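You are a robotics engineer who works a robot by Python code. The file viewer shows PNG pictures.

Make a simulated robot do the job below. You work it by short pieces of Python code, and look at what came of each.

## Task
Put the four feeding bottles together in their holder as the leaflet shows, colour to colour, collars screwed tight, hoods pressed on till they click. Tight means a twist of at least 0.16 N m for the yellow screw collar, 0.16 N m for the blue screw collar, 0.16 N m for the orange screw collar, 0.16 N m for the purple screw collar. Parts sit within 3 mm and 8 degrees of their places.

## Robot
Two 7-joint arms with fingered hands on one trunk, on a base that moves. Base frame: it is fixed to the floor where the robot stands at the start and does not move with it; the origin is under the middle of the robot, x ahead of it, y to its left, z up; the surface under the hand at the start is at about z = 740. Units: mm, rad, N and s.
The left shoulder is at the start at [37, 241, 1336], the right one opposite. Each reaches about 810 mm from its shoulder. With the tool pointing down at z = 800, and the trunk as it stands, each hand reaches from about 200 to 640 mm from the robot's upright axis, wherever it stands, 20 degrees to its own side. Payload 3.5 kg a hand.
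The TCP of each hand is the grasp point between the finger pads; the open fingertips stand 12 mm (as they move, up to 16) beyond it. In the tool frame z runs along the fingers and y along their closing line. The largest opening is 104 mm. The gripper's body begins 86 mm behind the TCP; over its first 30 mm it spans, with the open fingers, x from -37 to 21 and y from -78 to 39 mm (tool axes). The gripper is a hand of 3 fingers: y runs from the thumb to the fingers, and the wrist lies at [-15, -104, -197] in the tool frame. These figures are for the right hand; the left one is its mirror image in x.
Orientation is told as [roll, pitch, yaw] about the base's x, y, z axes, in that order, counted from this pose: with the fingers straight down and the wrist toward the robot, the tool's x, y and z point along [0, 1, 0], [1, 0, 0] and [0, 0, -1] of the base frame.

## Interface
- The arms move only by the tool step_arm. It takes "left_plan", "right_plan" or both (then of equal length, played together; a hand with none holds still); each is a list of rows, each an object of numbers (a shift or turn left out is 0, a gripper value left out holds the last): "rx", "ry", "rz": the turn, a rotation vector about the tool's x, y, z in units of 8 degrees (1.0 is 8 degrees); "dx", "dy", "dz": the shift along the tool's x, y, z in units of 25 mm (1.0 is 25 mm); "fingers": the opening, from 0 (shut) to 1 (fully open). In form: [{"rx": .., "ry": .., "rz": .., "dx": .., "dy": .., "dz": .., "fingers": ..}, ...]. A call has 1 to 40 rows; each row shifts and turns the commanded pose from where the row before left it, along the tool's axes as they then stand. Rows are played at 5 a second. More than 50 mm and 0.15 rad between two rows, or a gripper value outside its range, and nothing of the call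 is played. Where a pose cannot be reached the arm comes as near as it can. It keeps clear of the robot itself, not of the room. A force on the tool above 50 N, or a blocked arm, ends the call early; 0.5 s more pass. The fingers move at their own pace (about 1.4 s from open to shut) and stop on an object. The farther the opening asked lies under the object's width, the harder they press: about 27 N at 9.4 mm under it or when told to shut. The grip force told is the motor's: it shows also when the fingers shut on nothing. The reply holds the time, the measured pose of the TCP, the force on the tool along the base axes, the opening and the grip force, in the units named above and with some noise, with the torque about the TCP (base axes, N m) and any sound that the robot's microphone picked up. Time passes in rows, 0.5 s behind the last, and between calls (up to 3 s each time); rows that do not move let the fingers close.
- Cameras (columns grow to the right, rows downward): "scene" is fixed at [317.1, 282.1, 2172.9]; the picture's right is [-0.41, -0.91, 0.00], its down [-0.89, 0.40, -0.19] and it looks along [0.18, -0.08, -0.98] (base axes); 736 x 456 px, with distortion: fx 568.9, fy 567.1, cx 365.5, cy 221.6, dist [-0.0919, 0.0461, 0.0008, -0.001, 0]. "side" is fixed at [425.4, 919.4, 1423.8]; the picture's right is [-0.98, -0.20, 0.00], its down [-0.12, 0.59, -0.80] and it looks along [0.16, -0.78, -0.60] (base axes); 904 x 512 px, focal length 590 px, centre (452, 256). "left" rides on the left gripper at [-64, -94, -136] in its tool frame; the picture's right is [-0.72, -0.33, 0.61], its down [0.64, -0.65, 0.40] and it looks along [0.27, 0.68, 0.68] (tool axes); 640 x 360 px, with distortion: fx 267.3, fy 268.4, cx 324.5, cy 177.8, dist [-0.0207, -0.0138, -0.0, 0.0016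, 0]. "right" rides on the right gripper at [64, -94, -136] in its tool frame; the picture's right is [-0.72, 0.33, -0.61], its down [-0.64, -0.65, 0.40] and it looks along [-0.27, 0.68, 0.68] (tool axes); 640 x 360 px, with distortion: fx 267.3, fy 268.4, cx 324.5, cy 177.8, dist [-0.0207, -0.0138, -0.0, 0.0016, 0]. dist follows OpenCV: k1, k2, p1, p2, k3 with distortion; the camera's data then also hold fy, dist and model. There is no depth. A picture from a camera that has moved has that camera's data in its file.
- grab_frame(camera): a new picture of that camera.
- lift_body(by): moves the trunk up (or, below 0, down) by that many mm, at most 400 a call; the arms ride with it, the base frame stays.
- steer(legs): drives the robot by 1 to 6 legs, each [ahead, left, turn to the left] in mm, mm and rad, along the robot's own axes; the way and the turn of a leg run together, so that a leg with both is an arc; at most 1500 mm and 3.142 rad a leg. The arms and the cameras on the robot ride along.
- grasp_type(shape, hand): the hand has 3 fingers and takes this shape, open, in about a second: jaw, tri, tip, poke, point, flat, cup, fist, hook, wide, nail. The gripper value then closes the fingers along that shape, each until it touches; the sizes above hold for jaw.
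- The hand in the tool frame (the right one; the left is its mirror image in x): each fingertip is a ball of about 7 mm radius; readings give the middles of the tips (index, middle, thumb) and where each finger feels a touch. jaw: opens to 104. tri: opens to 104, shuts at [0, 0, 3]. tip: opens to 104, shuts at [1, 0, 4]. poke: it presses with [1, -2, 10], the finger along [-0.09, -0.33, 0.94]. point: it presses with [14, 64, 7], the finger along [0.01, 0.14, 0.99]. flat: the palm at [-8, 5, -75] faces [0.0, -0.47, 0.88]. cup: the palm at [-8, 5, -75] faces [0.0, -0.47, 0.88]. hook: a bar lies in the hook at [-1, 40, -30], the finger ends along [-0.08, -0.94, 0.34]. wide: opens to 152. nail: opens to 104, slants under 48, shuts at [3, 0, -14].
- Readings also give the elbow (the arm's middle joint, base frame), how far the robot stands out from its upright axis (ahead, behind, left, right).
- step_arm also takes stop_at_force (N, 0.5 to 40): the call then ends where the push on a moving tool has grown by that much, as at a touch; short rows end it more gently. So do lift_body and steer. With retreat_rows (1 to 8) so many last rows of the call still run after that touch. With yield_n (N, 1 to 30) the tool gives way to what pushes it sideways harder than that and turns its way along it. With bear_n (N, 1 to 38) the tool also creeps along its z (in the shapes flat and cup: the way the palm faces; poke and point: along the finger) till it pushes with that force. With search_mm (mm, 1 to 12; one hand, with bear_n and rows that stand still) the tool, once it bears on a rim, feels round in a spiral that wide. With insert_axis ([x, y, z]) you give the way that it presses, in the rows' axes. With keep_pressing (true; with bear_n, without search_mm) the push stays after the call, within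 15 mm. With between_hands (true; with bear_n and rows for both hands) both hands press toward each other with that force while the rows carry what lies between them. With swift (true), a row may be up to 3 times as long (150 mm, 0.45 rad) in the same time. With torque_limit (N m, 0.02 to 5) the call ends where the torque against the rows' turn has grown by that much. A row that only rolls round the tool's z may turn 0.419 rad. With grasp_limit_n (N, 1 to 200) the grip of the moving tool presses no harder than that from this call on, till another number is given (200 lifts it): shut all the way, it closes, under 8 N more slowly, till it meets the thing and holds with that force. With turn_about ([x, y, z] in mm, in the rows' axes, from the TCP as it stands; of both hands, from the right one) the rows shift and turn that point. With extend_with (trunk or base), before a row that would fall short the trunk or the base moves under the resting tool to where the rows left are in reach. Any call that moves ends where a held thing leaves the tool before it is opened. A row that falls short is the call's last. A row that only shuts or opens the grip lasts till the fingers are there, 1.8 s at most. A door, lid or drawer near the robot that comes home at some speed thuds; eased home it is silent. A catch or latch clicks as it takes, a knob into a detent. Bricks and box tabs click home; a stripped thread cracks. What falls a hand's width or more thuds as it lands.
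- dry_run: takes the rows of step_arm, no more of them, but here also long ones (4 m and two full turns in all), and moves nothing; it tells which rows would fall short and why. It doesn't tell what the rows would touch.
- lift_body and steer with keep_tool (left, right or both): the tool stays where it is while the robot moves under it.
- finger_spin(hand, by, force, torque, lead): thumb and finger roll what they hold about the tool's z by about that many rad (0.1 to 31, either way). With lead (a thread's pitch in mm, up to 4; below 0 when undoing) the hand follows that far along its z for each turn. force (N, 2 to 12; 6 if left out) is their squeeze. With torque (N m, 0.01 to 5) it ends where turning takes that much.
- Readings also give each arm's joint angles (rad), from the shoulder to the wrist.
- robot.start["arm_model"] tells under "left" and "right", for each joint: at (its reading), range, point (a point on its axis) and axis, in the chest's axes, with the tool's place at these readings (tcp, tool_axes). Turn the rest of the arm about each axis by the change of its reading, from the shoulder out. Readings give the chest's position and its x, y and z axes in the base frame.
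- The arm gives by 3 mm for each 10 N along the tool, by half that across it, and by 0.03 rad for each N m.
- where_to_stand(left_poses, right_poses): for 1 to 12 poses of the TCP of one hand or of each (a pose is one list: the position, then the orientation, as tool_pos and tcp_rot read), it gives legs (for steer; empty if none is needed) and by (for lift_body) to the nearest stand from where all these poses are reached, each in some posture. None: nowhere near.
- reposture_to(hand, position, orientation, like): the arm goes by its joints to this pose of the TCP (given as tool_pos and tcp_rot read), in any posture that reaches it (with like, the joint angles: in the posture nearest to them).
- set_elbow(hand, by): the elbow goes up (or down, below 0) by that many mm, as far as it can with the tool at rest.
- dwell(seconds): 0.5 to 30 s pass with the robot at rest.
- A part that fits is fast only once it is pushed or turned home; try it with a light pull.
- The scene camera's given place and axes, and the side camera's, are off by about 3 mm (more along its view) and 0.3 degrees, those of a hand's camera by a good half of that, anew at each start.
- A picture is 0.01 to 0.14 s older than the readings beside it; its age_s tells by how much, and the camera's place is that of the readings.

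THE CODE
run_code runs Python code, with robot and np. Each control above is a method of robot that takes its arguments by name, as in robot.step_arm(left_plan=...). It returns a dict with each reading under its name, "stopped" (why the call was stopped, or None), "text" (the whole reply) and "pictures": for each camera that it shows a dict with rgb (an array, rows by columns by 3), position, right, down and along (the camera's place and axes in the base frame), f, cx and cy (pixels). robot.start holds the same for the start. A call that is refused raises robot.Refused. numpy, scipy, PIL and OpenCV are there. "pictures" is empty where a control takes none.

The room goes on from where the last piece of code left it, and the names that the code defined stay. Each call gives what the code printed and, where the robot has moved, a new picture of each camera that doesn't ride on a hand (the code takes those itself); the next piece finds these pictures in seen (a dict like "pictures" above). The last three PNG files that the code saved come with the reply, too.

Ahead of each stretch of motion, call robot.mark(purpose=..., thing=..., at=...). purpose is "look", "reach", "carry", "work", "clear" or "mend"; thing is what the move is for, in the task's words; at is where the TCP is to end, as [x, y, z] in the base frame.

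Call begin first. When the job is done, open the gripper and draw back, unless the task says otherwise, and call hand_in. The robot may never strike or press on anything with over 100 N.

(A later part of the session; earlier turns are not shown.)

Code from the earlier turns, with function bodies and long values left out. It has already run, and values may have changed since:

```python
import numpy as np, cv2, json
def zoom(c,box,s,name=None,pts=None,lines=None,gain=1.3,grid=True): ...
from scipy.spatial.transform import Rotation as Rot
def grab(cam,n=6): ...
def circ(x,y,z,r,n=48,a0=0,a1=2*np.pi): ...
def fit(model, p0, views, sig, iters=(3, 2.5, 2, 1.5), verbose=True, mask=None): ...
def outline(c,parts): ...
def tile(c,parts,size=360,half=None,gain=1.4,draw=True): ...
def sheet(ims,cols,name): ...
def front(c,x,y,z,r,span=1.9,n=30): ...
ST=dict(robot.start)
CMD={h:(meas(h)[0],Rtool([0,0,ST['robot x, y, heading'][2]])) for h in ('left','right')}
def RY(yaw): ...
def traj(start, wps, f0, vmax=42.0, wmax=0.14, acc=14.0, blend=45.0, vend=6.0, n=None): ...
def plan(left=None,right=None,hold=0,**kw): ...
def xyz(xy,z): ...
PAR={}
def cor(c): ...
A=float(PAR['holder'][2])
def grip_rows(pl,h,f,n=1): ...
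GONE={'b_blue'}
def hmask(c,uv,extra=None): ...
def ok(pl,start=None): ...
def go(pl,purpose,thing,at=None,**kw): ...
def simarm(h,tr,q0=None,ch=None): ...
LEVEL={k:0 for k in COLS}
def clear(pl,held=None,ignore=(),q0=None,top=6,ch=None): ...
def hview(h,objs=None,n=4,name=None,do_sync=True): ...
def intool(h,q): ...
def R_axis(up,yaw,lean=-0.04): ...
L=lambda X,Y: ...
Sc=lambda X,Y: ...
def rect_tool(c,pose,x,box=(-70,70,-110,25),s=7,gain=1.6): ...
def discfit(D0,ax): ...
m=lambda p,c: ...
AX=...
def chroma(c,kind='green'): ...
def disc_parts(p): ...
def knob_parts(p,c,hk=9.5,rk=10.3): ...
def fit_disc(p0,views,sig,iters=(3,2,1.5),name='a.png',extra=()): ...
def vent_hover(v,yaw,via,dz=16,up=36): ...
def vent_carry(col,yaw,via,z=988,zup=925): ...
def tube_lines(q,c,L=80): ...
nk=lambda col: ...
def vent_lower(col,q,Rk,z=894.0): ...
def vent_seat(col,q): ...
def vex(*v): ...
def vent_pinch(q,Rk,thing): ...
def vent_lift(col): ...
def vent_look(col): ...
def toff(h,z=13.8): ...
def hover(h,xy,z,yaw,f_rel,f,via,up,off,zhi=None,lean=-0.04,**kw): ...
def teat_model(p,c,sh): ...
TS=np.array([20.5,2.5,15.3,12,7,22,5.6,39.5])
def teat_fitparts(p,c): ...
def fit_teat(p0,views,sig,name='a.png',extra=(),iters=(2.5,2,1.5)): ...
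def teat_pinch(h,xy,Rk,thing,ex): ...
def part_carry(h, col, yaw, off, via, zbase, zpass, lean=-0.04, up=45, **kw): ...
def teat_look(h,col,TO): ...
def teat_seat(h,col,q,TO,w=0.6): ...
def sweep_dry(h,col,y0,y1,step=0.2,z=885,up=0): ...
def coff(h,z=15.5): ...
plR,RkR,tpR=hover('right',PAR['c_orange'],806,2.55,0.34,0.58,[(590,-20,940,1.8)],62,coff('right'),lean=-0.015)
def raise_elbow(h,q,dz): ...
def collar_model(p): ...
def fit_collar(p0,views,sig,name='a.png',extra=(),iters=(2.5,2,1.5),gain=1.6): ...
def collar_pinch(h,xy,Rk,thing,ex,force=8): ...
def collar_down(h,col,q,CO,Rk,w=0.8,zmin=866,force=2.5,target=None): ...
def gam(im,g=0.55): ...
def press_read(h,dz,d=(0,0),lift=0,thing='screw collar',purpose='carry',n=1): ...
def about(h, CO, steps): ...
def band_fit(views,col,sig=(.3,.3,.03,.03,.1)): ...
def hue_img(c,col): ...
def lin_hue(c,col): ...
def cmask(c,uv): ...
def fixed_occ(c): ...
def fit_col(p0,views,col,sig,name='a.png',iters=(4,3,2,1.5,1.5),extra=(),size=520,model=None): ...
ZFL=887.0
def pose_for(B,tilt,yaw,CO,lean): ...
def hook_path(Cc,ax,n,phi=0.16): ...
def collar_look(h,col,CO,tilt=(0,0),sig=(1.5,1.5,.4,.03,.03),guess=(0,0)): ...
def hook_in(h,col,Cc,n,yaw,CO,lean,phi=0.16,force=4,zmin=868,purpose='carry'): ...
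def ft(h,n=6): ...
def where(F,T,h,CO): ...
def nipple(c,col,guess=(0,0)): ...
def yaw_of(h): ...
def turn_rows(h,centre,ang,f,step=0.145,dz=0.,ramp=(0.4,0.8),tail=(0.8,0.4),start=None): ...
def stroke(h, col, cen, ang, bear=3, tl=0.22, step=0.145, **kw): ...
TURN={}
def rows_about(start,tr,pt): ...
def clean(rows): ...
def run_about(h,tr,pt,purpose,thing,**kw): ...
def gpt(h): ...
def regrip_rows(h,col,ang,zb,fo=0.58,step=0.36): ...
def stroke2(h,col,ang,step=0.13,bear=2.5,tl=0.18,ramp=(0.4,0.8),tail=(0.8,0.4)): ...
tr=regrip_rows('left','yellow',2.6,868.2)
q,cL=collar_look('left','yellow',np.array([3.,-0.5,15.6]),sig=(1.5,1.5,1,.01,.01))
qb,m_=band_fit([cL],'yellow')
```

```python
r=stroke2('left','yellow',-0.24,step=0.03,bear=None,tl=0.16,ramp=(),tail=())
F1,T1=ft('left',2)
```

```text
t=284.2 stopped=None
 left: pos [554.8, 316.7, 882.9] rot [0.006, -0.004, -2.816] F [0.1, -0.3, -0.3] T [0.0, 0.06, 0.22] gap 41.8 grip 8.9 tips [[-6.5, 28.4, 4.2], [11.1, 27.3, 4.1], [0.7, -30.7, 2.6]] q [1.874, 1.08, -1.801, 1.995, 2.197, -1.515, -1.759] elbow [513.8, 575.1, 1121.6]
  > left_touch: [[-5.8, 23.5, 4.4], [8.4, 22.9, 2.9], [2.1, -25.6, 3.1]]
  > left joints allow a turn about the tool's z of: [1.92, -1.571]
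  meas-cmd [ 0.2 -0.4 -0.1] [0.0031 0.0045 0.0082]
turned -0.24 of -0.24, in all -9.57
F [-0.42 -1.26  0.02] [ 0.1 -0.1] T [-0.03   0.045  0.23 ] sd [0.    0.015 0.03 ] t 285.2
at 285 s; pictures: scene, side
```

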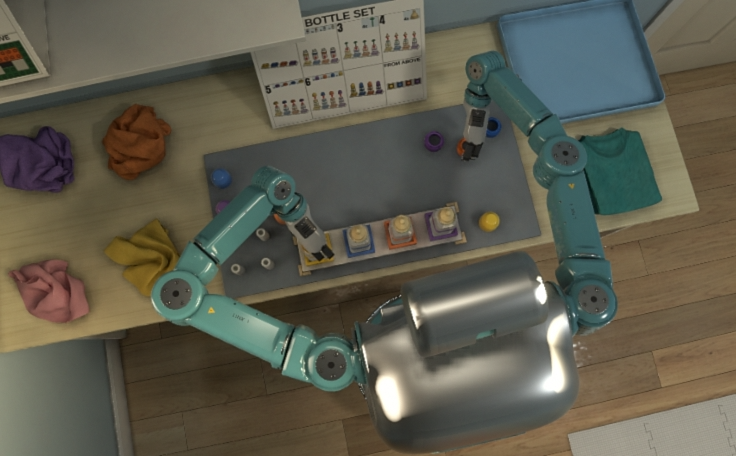

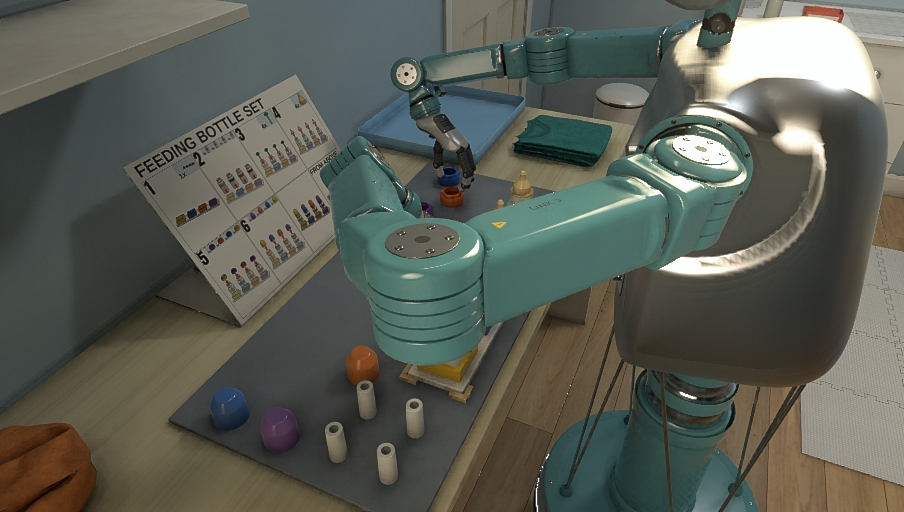

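```python
r=stroke2('left','yellow',-0.12,step=0.03,bear=None,tl=0.12,ramp=(),tail=())
F1,T1=ft('left',2)
cL,nm=hview('left',n=8,objs=vex())
qb,m_=band_fit([cL],'yellow'); print('top',(qb[:2]+qb[2:4]*123-AX['yellow']).round(2),'twist',round(qb[4]-A,3))
zoom(cL,(280,170,480,330),5,'b.png',grid=False,gain=1.5,lines=outline(cL,m_(qb,cL)))
```

```text
t=286.4 stopped=stopped in row 4 (left hand): the torque grew by the amount asked; the commanded pose is now the measured one
 left: pos [554.8, 316.5, 883.1] rot [0.01, -0.004, -2.89] F [-0.4, -0.9, 0.0] T [0.02, 0.02, 0.31] gap 41.7 grip 9.1 tips [[-6.5, 28.4, 4.2], [10.6, 25.6, 3.9], [-2.3, -32.0, 3.7]] q [1.866, 1.059, -1.791, 1.988, 2.19, -1.548, -1.806] elbow [517.8, 570.0, 1121.5]
  > left_touch: [[-6.7, 22.6, 4.0], [8.7, 21.7, 4.3], [-2.3, -26.5, 3.4]]
  > left joints allow a turn about the tool's z of: [1.92, -1.745]
  > stopped in row 4 (left hand): the torque grew by the amount asked; the commanded pose is now the measured one
  meas-cmd [-0.2 -0.7  0.1] [-0.0015  0.0031  0.0517]
turned -0.07 of -0.12, in all -9.64
F [-0.72 -0.92 -0.3 ] [-0.3 -0.3] T [0.015 0.045 0.275] sd [0.025 0.015 0.005] t 287.4
left99 168 mad 0.34 [-0.19  0.39 -0.07] [-1.8 -0.1 -1.6]
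view-cmd [ 0.19 -0.04 -0.2 ] [-0.0018  0.0001 -0.0012]
top [1.44 1.04] twist -0.047
at 287 s; pictures: scene, side, b.png
```

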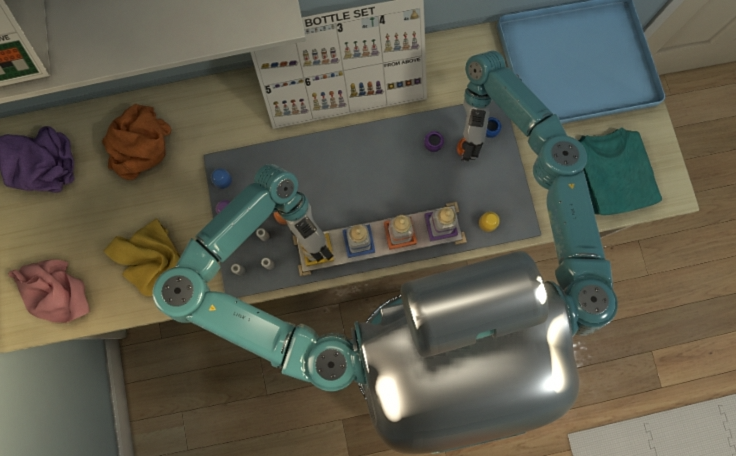

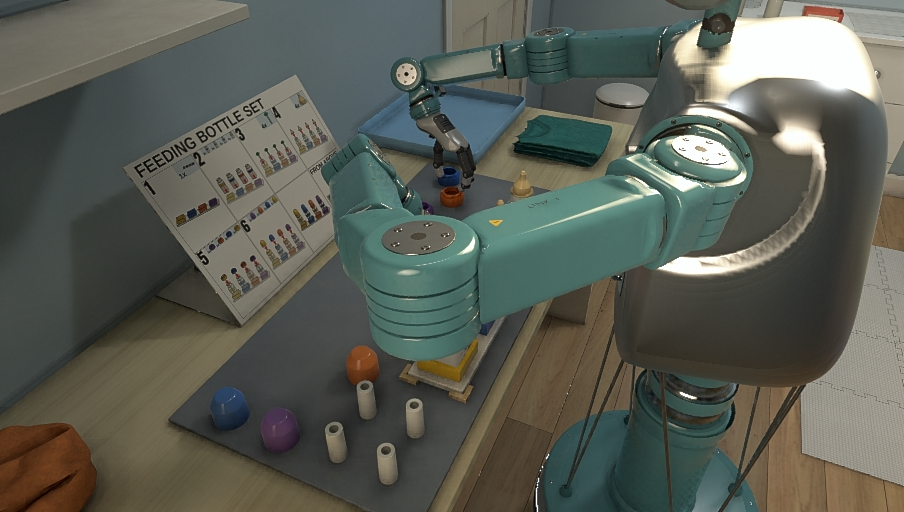

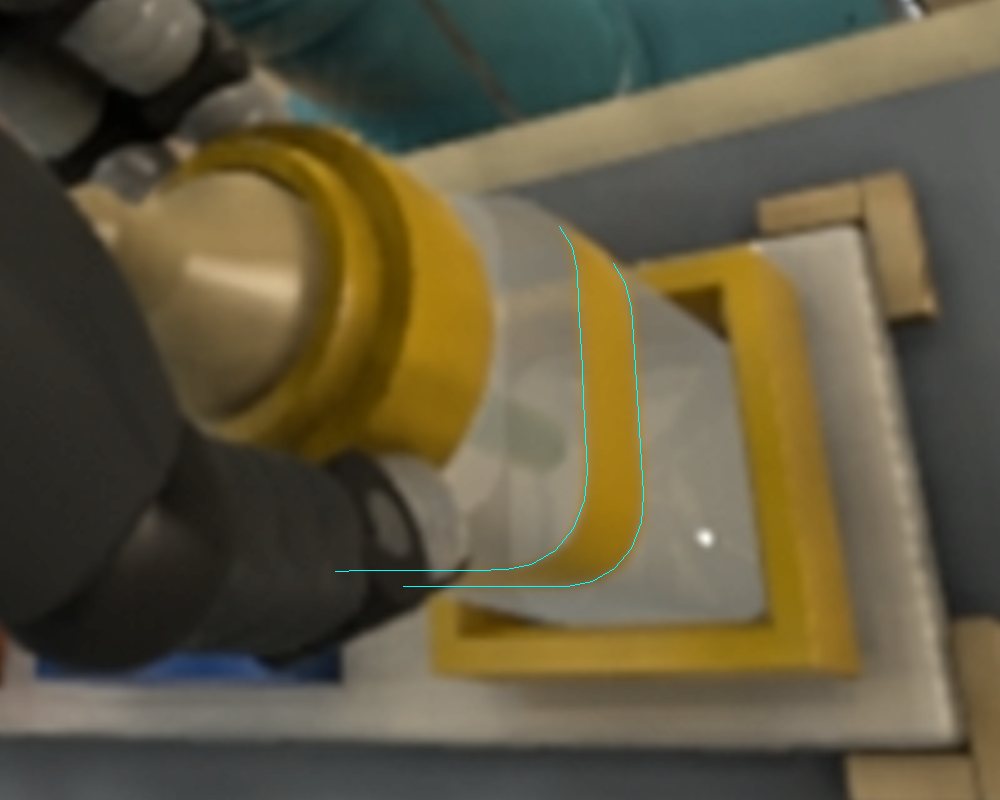

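```python
LEVEL['yellow']=4
def hoff(h,z=21.): return np.array([2.8 if h=='left' else -2.8,-0.8,z])
pl,RkL,tpL=hover('left',PAR['h_purple'],828,-1.6,0.58,0.58,[(640,390,950,-2.3)],72,hoff('left'),lean=-0.015)
print([t[0].round(0) for t in pl['left']]); clear(pl); clear({'left':pl['left']+[(tpL,RkL,0.58)]},ignore=['A_yellow'])
r=go(pl,'clear','yellow screw collar')
cL,nm=hview('left',n=6,objs=vex()); cR,nm=hview('right',n=6,objs=vex())
cd=cor(grab('side',10)); cd['name']='sideX'; cs=cor(grab('scene',10)); cs['name']='sceneX'
qq=fit_col([*AX['yellow'],867.3,0,0],[cd,cs],'yellow',(1.5,1.5,1,.01,.01),extra=teat_model([*AX['yellow'],884.5,0,0],cd,TS)[3:]); print((qq[:2]-AX['yellow']).round(2),qq[2:].round(3))
q=fit_col([*PAR['c_orange'],749.3,0,0],[cR],'orange',(2,2,.1,.002,.002),name='b.png'); print(q.round(2),PAR['c_orange'])
```

```text
[array([555., 316., 883.]), array([555., 316., 894.]), array([555., 316., 916.]), array([564., 324., 946.]), array([584., 342., 953.]), array([604., 359., 952.]), array([624., 376., 949.]), array([644., 394., 943.]), array([665., 413., 934.]), array([685., 432., 921.]), array([706., 451., 907.]), array([726., 469., 894.]), array([740., 482., 872.]), array([744., 486., 849.]), array([744., 487., 835.]), array([744., 487., 828.])]
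left rows 16 ikerr 0.2 end q [ 1.72  1.18 -1.83  1.08  2.39 -1.3  -1.69] elbow [ 493.  594. 1098.] min elbow z 1098
    [('tip', 'A_yellow', 3, 0), ('thumb', 'A_yellow', 8, 0), ('fing', 'A_yellow', 10, 0), ('palm', 'A_yellow', 13, 0), ('tip', 'h_purple', 23, 15), ('thumb', 'h_purple', 40, 15)]
left rows 17 ikerr 0.2 end q [ 1.58  1.11 -1.83  0.98  2.46 -1.23 -1.81] elbow [ 504.  581. 1074.] min elbow z 1074
    [('tip', 'h_purple', 4, 16), ('thumb', 'h_purple', 7, 16), ('fing', 'h_purple', 12, 16), ('palm', 'h_purple', 37, 16), ('fing', 'h_blue', 44, 16), ('tip', 'h_blue', 45, 16)]
t=291.8 stopped=None
 left: pos [744.3, 485.9, 827.9] rot [-0.002, -0.016, -1.605] F [-0.8, 0.6, -0.7] T [0.03, -0.01, -0.01] gap 61.0 grip 0.0 tips [[-5.7, 36.6, 3.7], [10.5, 36.6, 4.1], [0.2, -38.6, 3.2]] q [1.682, 1.175, -1.765, 1.073, 2.361, -1.318, -1.681] elbow [491.3, 591.9, 1094.6]
  > left joints allow a turn about the tool's z of: [1.571, -4.189]
  left meas-cmd [ 0.1 -0.6 -0.1] [-0.0009  0.002  -0.005 ]
left100 350 mad 0.23 [-0.91 -0.91 -0.64] [ 2.  -0.   0.6]
view-cmd [ 0.68 -0.73 -0.15] [-0.0022  0.0014 -0.0062]
right101 379 mad 0.28 [-0.65  0.12 -0.75] [-0.5 -1.1 -0.9]
view-cmd [-0.17 -0.28 -0.37] [-0.0009  0.0003 -0.0004]
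[ 1.41 -0.05] [867.36   -0.001   0.002]
[ 644.02 -147.8   749.32    0.     -0.  ] [ 644.0648629  -147.69006546]
at 292 s; pictures: scene, side, a.png, b.png
```

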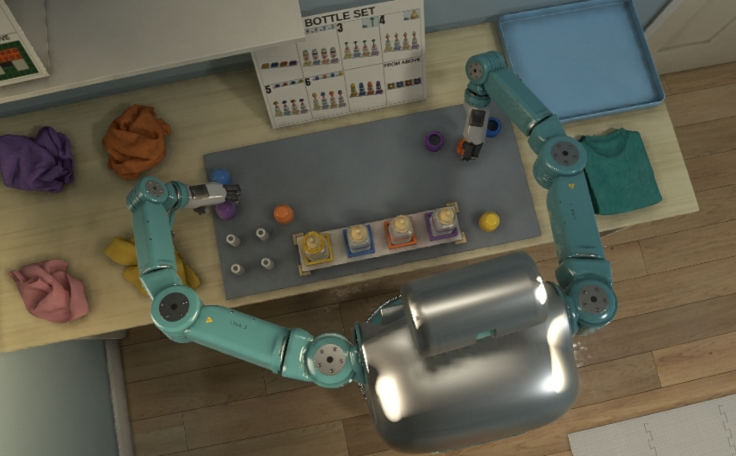

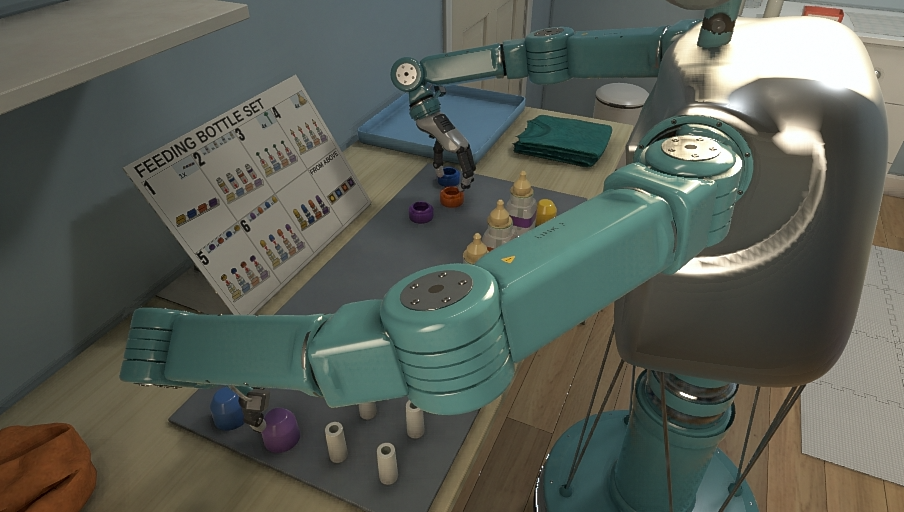

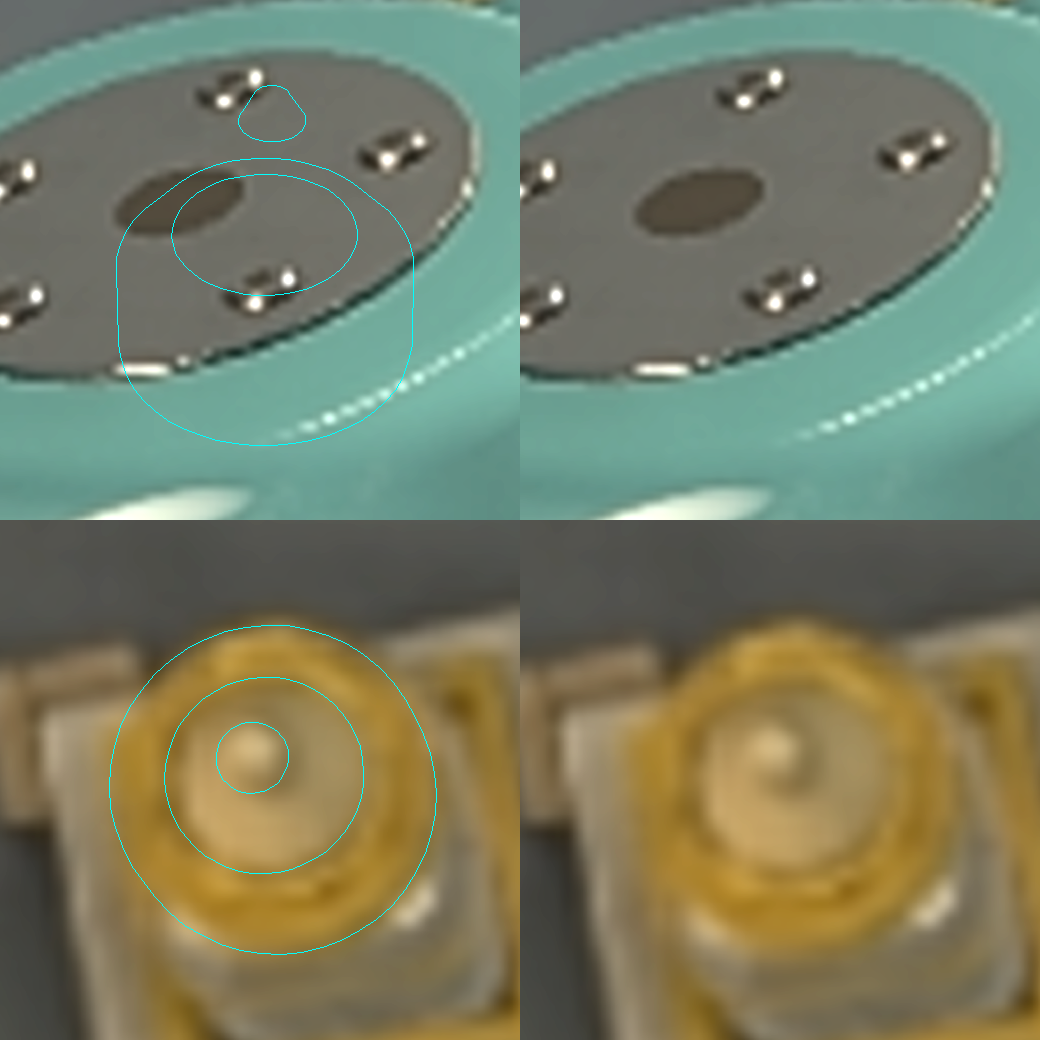

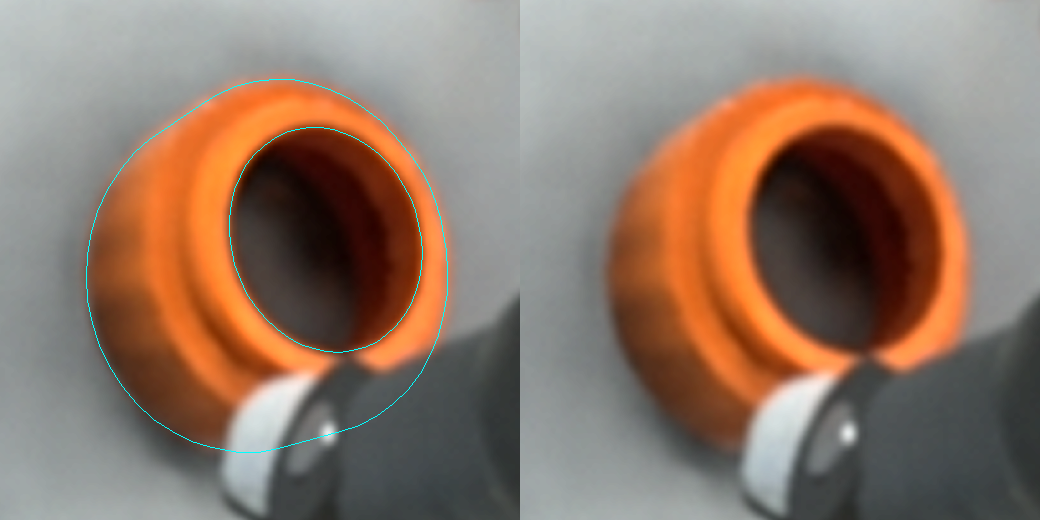

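```python
ims=[]; TOFF={}
for col in ['blue','orange','purple']:
    V_=[cd,cs,cL]; cd['mask']=cd['occ'] if 'occ' in cd else fixed_occ(cd)
    out=[]
    for c in V_:
        try:
            qq=fit(teat_fitparts,[*AX[col],884.7,0,0],[c],(1.5,1.5,.05,.001,.001),iters=(2,1.5,1.2),mask=hmask,verbose=False); out.append((qq[:2]-AX[col]).round(2))
        except Exception as e: qq=[*AX[col],884.7,0,0]; out.append(None)
        ims.append(tile(c,teat_model([*AX[col],884.7,0,0],c,TS),size=420,gain=1.4))
    print(col,out)
cd.pop('mask'); sheet(ims,3,'a.png')
q0=ST['right_joint angles']
tr=traj(CMD['right'],[(CMD['right'][0]+[0,0,100],None,None),(xyz(AX['orange'],965),3.2,None)],0.5); tr+=traj(tr[-1][:2],[(xyz(AX['orange'],890),4.0,None)],0.5)
n0=len(tr); tr+=[(xyz(AX['orange'],888),RY(y),0.5) for y in np.arange(4.0,-1.4,-0.15)]
S=simarm('right',tr)
for y,s in list(zip(np.arange(4.0,-1.4,-0.15),S[n0:]))[::3]: print(round(y,2),s[0].round(2),s[1][3].round(0),round(s[2],1))
clear({'right':tr},ignore=['A_orange','c_orange'])
```

```text
blue [array([ 0.64, -2.39]), array([ 1.44, -0.17]), None]
orange [array([ 1.58, -0.59]), array([2.71, 0.96]), None]
purple [array([ 0.64, -2.16]), array([1.43, 0.01]), None]
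4.0 [ 1.8  -0.25 -1.68  1.39  1.97 -2.   -2.53] [ 494.  -70. 1115.] 0.0
3.55 [ 1.77 -0.17 -1.65  1.34  2.09 -1.89 -2.19] [ 495.  -94. 1108.] 0.0
3.1 [ 1.75 -0.04 -1.63  1.41  2.17 -1.7  -1.85] [ 495. -132. 1102.] 0.0
2.65 [ 1.75  0.11 -1.62  1.55  2.18 -1.44 -1.49] [ 487. -178. 1101.] 0.0
2.2 [ 1.77  0.27 -1.65  1.75  2.11 -1.14 -1.08] [ 473. -222. 1108.] 0.0
1.75 [ 1.87  0.38 -1.76  1.97  1.91 -0.81 -0.54] [ 458. -252. 1134.] 0.0
1.3 [ 2.03  0.39 -1.92  2.16  1.42 -0.61  0.33] [ 449. -256. 1175.] 0.1
0.85 [ 1.97  0.36 -1.85  2.3   0.97 -0.93  1.12] [ 456. -248. 1161.] 0.0
0.4 [ 1.93  0.23 -1.79  2.34  0.88 -1.33  1.64] [ 475. -211. 1151.] 0.0
-0.05 [ 1.89  0.05 -1.75  2.27  0.98 -1.68  2.07] [ 489. -161. 1142.] 0.0
-0.5 [ 1.84 -0.09 -1.7   2.12  1.14 -1.94  2.44] [ 495. -117. 1126.] 0.0
-0.95 [ 1.87 -0.2  -1.71  1.91  1.4  -2.01  2.81] [ 494.  -84. 1134.] 0.0
-1.4 [ 2.34 -0.4  -2.02  1.7   2.02 -1.55  3.  ] [ 452.  -19. 1244.] 0.4
right rows 59 ikerr 4.3 end q [ 2.34 -0.4  -2.02  1.7   2.02 -1.55  3.  ] elbow [ 452.  -19. 1244.] min elbow z 1057
    [('fing', 'A_purple', 23, 8), ('tip', 'A_purple', 23, 8), ('fing', 'A_blue', 29, 38), ('tip', 'A_blue', 34, 37), ('thumb', 'A_purple', 35, 40), ('thumb', 'A_blue', 38, 58)]
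at 292 s; pictures: a.png
```

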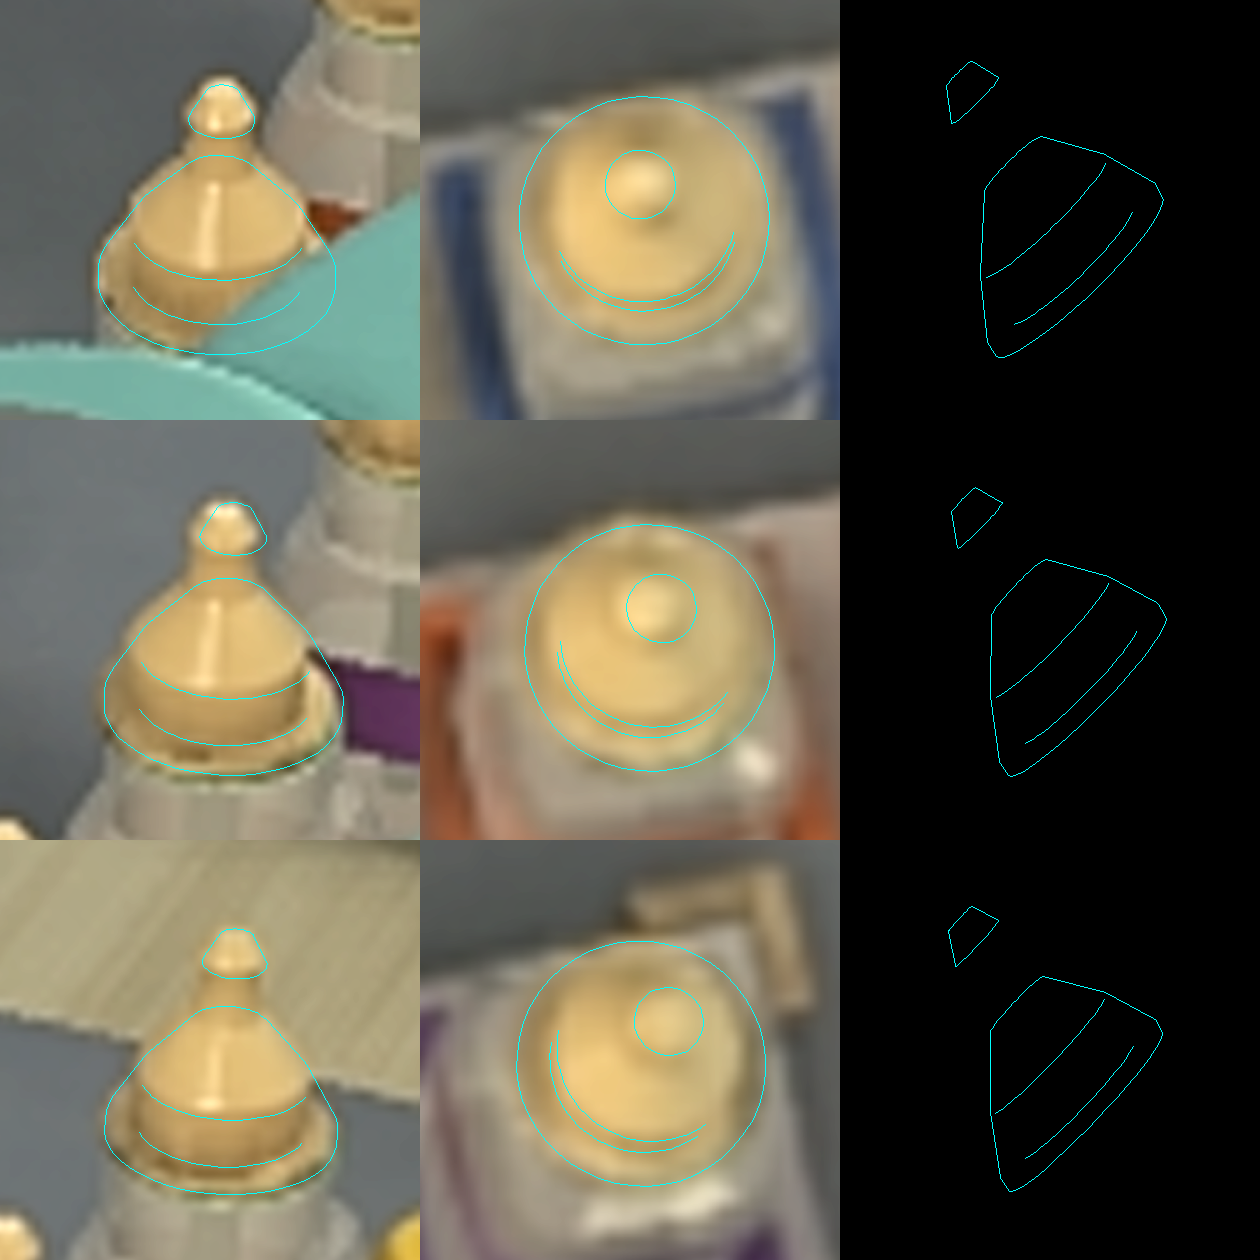

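```python
def coff(h,z=15.6): return np.array([2.9 if h=='left' else -2.9,-0.8,z])
def collar_pinch(h,xy,Rk,col,force=8):
    tp=xyz(xy,749.3)-Rk@coff(h)
    pl=plan(**{h:[(tp+[0,0,14],Rk,0.58),(tp,Rk,0.58)]},acc=8,vend=3,blend=6)
    grip_rows(pl,h,0.0,2)
    r=go(pl,'reach','%s screw collar'%col,grasp_limit_n=force)
    c,nm=hview(h,n=6,objs=vex('c_'+col))
    p_,R_=CMD[h]; e=p_+R_@coff(h); print(e)
    q=fit_col([*e[:2],749.3,0,0],[c],col,(1.5,1.5,.2,.003,.003)); print(q.round(3)); intool(h,q); return q
q=collar_pinch('right',PAR['c_orange'],RkR,'orange')
```

```text
t=294.5 stopped=None
 right: pos [642.0, -149.7, 766.8] rot [0.001, -0.017, 2.55] F [0.3, -1.7, 0.0] T [0.0, 0.01, 0.03] gap 43.7 grip 8.5 tips [[6.4, 27.3, 3.4], [-10.8, 28.5, 3.8], [-0.3, -30.1, 2.6]] q [1.506, 0.19, -1.548, 0.506, 1.885, -1.838, -2.438] elbow [469.1, -197.3, 1033.2]
  > left_mean force: [-0.09, 0.59, 0.24]
  > right_mean force: [-0.15, 0.13, -0.01]
  > right_touch: [[5.3, 23.4, 3.2], [-10.7, 22.3, 3.9], [-0.2, -26.2, 2.8]]
  > right joints allow a turn about the tool's z of: [5.061, -0.698]
  right meas-cmd [0.  0.1 1.9] [0.0003 0.0022 0.    ]
right102 390 mad 0.34 [-0.83  0.13 -0.66] [-2.8  0.4 -2.5]
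view-cmd [-0.42 -0.37  0.02] [ 0.0011 -0.0011 -0.0006]
[ 643.77713608 -147.91543625  749.88608773]
[ 643.465 -147.11   749.149    0.001   -0.007]
in tool [-3.39 -0.1  16.35] [ 0.004  0.01  -1.   ]
at 295 s; pictures: scene, side, a.png
```

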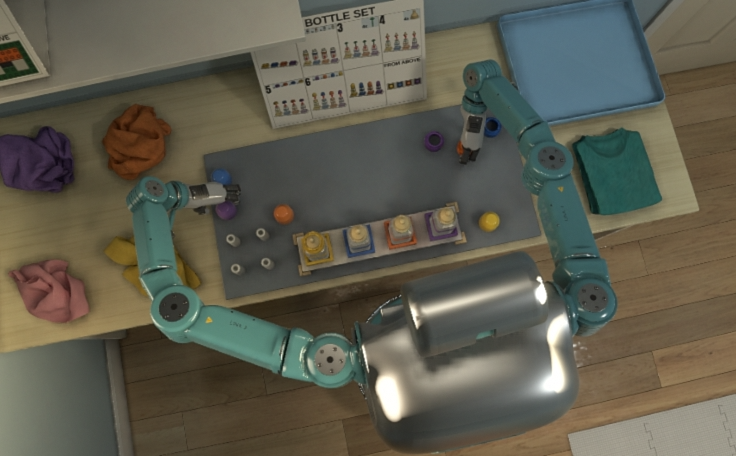

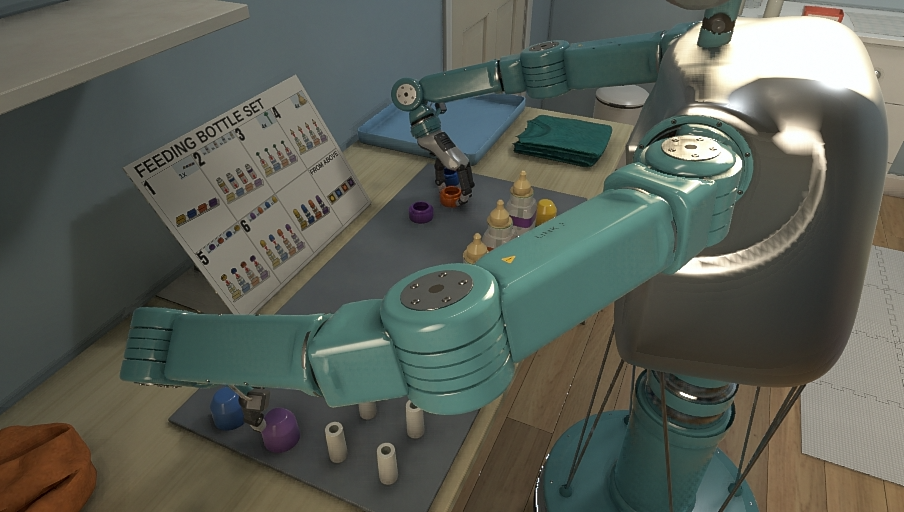

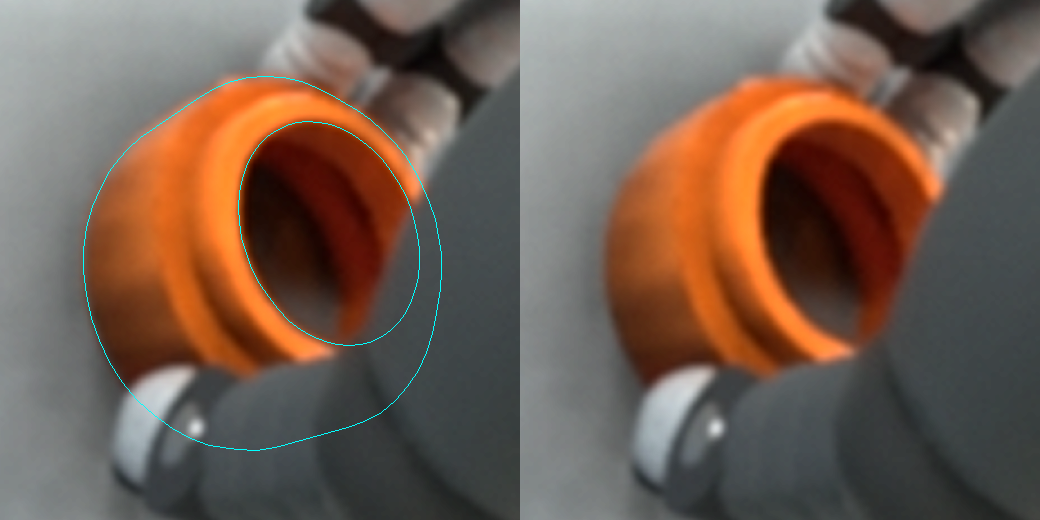

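```python
GONE.add('c_orange')
def hook_path(Cc,ax,n,phi=0.135):
    hd=21*np.sin(phi); Cc=np.array(Cc); ax=np.array(ax); M_=(Cc+ax)/2
    K_=[(Cc+2.5*n,ZFL+hd+2.5,phi),(Cc+2.5*n,ZFL+hd+0.5,phi),(Cc+2.4*n,ZFL+hd-1.1,phi),(Cc+1.6*n,ZFL+1.2,phi),(Cc+0.9*n,ZFL+0.6,phi),(Cc+0.0*n,ZFL-0.2,phi),(M_-0.6*n,ZFL-1.5,phi),(ax-0.9*n,ZFL-hd-0.3,phi),(ax-1.1*n,882.6,phi),(ax-1.1*n,881.2,phi*0.95),(ax-0.8*n,879.8,phi*0.6),(ax-0.3*n,878.4,phi*0.25),(ax,877.3,0)]
    return [(xyz(b,z),n*t) for b,z,t in K_]
def collar_carry(h,col,Cc,n,yaw,CO,lean,via,up=110):
    HP=hook_path(Cc,AX[col],n); p1,R1_=pose_for(*HP[0],yaw,CO,lean); p_,R_=CMD[h]
    wps=[(p_+[0,0,up],None,0.0)]+[(np.array(w[:3],float),R_axis([0,0,1],w[3],lean),0.0) for w in via]+[(p1+[0,0,62],R1_,0.0),(p1,R1_,0.0)]
    pl=plan(**{h:wps},blend=[up*0.7]+[50]*len(via)+[18],acc=10,vmax=38,vend=4,wmax=0.14)
    return pl,HP
def hook_in(h,col,HP,yaw,CO,lean,force=4,zmin=873,purpose='carry'):
    K_=HP[1:]+[(xyz(AX[col],z),np.zeros(2)) for z in np.arange(876,zmin-0.1,-1.5)]
    tr=[(*pose_for(b,t,yaw,CO,lean),0.0) for b,t in K_]
    print([round(float(k[0][2]),1) for k in K_])
    return go({h:tr},purpose,'%s screw collar'%col,stop_at_force=force)
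CO=np.array([-3.3,-0.4,16.2]); yawc=4.02; leanc=-0.017
nlow=-np.array([np.cos(yawc),np.sin(yawc)]); Cc=AX['orange']+[1.1,1.3]
pl,HP=collar_carry('right','orange',Cc,nlow,yawc,CO,leanc,[(590,-10,965,3.25)])
print([t[0].round(0) for t in pl['right']])
full=pl['right']+[(*pose_for(*k,yawc,CO,leanc),0.0) for k in HP[1:]]; clear({'right':full},held=(26,19,44),ignore=['A_orange']); print(ok({'right':full}))
r=go(pl,'carry','orange screw collar',at=xyz(AX['orange'],892))
q,cR=collar_look('right','orange',CO,tilt=HP[0][1],guess=(1.1,1.3)); print('wanted',(HP[0][0][:2]-AX['orange']).round(2),HP[0][0][2],HP[0][1])
```

```text
[array([ 642., -150.,  775.]), array([ 642., -150.,  793.]), array([ 641., -149.,  821.]), array([ 638., -140.,  855.]), array([ 631., -121.,  886.]), array([622., -96., 910.]), array([612., -69., 927.]), array([602., -43., 944.]), array([591., -18., 956.]), array([580.,   6., 963.]), array([567.,  28., 967.]), array([555.,  49., 968.]), array([542.,  70., 969.]), array([529.,  90., 969.]), array([519., 108., 966.]), array([516., 112., 943.]), array([516., 112., 925.]), array([516., 112., 914.]), array([516., 112., 908.])]
right rows 31 ikerr 3.0 end q [ 2.01 -0.3  -1.89  1.37  2.18 -1.84 -2.67] elbow [ 486.  -55. 1168.] min elbow z 1036
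    [('thumb', 'c_blue', 28, 0), ('tip', 'c_blue', 30, 0), ('held', 'c_blue', 32, 0), ('fing', 'A_purple', 37, 30), ('held', 'c_purple', 39, 0), ('thumb', 'A_blue', 42, 20)]
True
t=299.0 stopped=None
 right: pos [516.6, 112.6, 908.8] rot [0.001, -0.148, -2.263] F [-0.8, 0.2, -0.1] T [0.0, 0.05, -0.01] gap 42.9 grip 7.7 tips [[6.0, 27.2, 3.9], [-10.8, 28.5, 3.8], [-0.3, -30.1, 2.6]] q [1.995, -0.407, -1.927, 1.155, 2.236, -2.005, -2.752] elbow [478.6, -23.1, 1164.4]
  > right_touch: [[5.0, 21.6, 3.6], [-10.2, 22.8, 4.2], [-2.1, -26.2, 3.4]]
  > right joints allow a turn about the tool's z of: [3.316, 0.0]
  right meas-cmd [0.4 0.2 0.4] [ 0.0028 -0.0036  0.0003]
right103 320 mad 0.43 [ 0.17 -0.6   0.  ] [ 1.6 -1.9  0.8]
view-cmd [0.17 0.22 1.66] [ 0.002  -0.0012  0.0025]
cmd [2.95 3.47] 893.61 seen [1.97 4.  ] 893.62 [0.115 0.112] nipple [1.47 2.59]
in tool [-4.4  -0.18 16.22] [ 0.017 -0.01  -1.   ]
wanted [2.7  3.22] 892.3263965311543 [0.08618101 0.10391262]
at 299 s; pictures: scene, side, a.png
```

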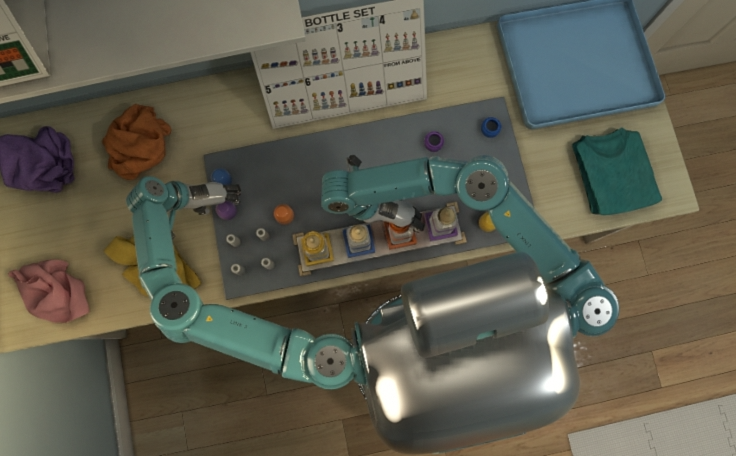

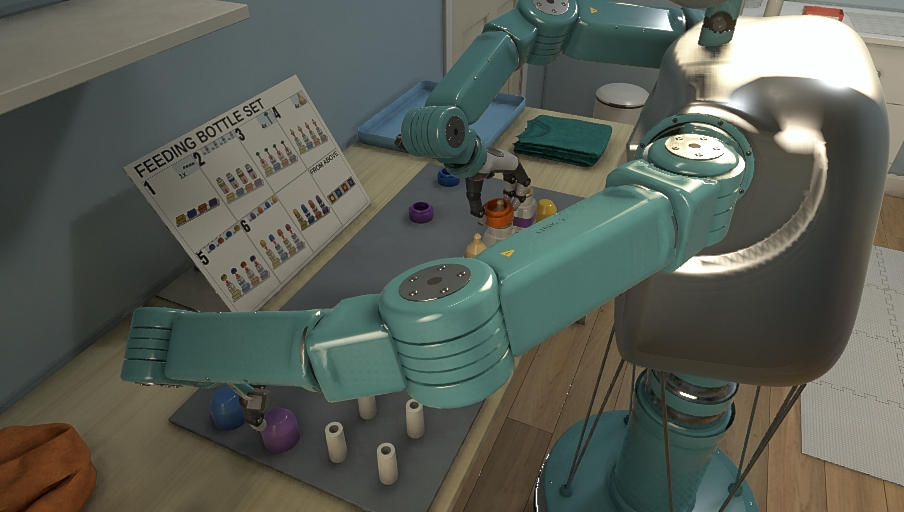

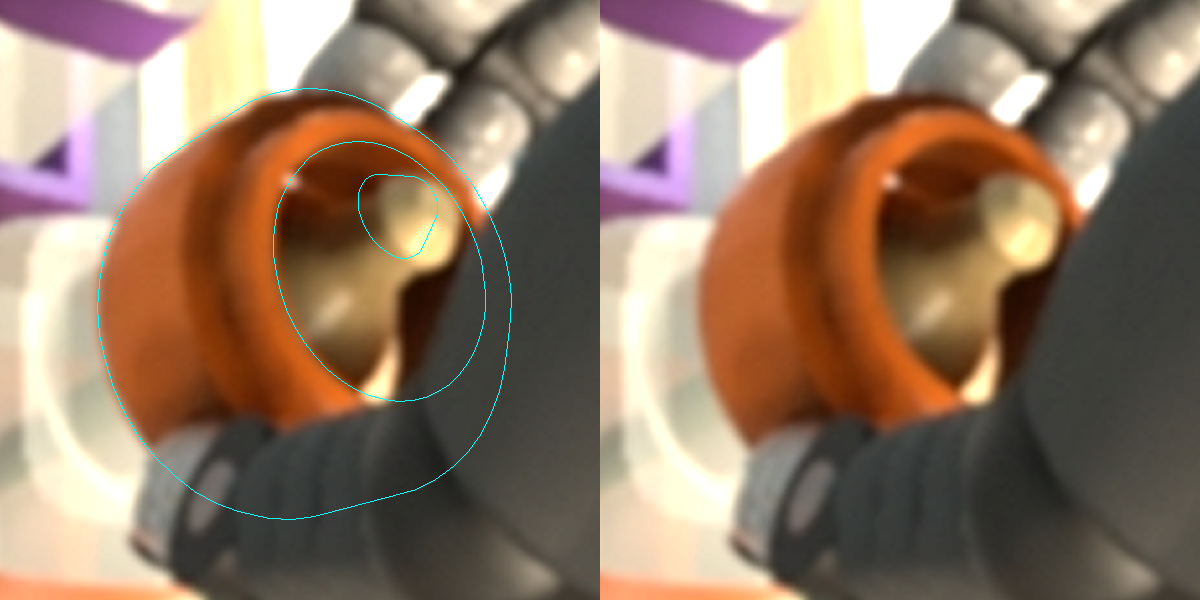

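```python
cd=cor(grab('side',12)); cd['name']='sideX'
nipP=lambda o:[('hull',np.vstack([circ(*(AX['orange']+o),884.5+34.5,5.6),circ(*(AX['orange']+o),884.5+39.5,3.1)]))]
for g in ((1.1,1.3),(0.5,3),(0,4)): print(nipple(cR,'orange',g).round(2))
nn=nipple(cR,'orange',(0.5,3))
q2=fit_col(q,[cR,cd],'orange',(1.5,1.5,1,.03,.03),extra=nipP(nn)+[('line',front(cd,*AX['orange'],884.5,20.4,1.5))],size=600); print((q2[:2]-AX['orange']).round(2),q2[2:].round(3)); intool('right',q2)
qb,m_=band_fit([cR],'orange'); print('top',(qb[:2]+qb[2:4]*123-AX['orange']).round(2),'twist',round(qb[4]-A,3))
zoom(cR,(0,0,640,360),2,'b.png',grid=False,gain=1.0,lines=outline(cR,m_(qb,cR)))
```

```text
[1.47 2.59]
[1.93 2.8 ]
[0.65 5.02]
[1.43 3.69] [892.673   0.106   0.114]
in tool [-4.61  0.26 17.24] [ 0.009 -0.006 -1.   ]
top [-3.22  0.87] twist -0.003
at 299 s; pictures: a.png, b.png
```

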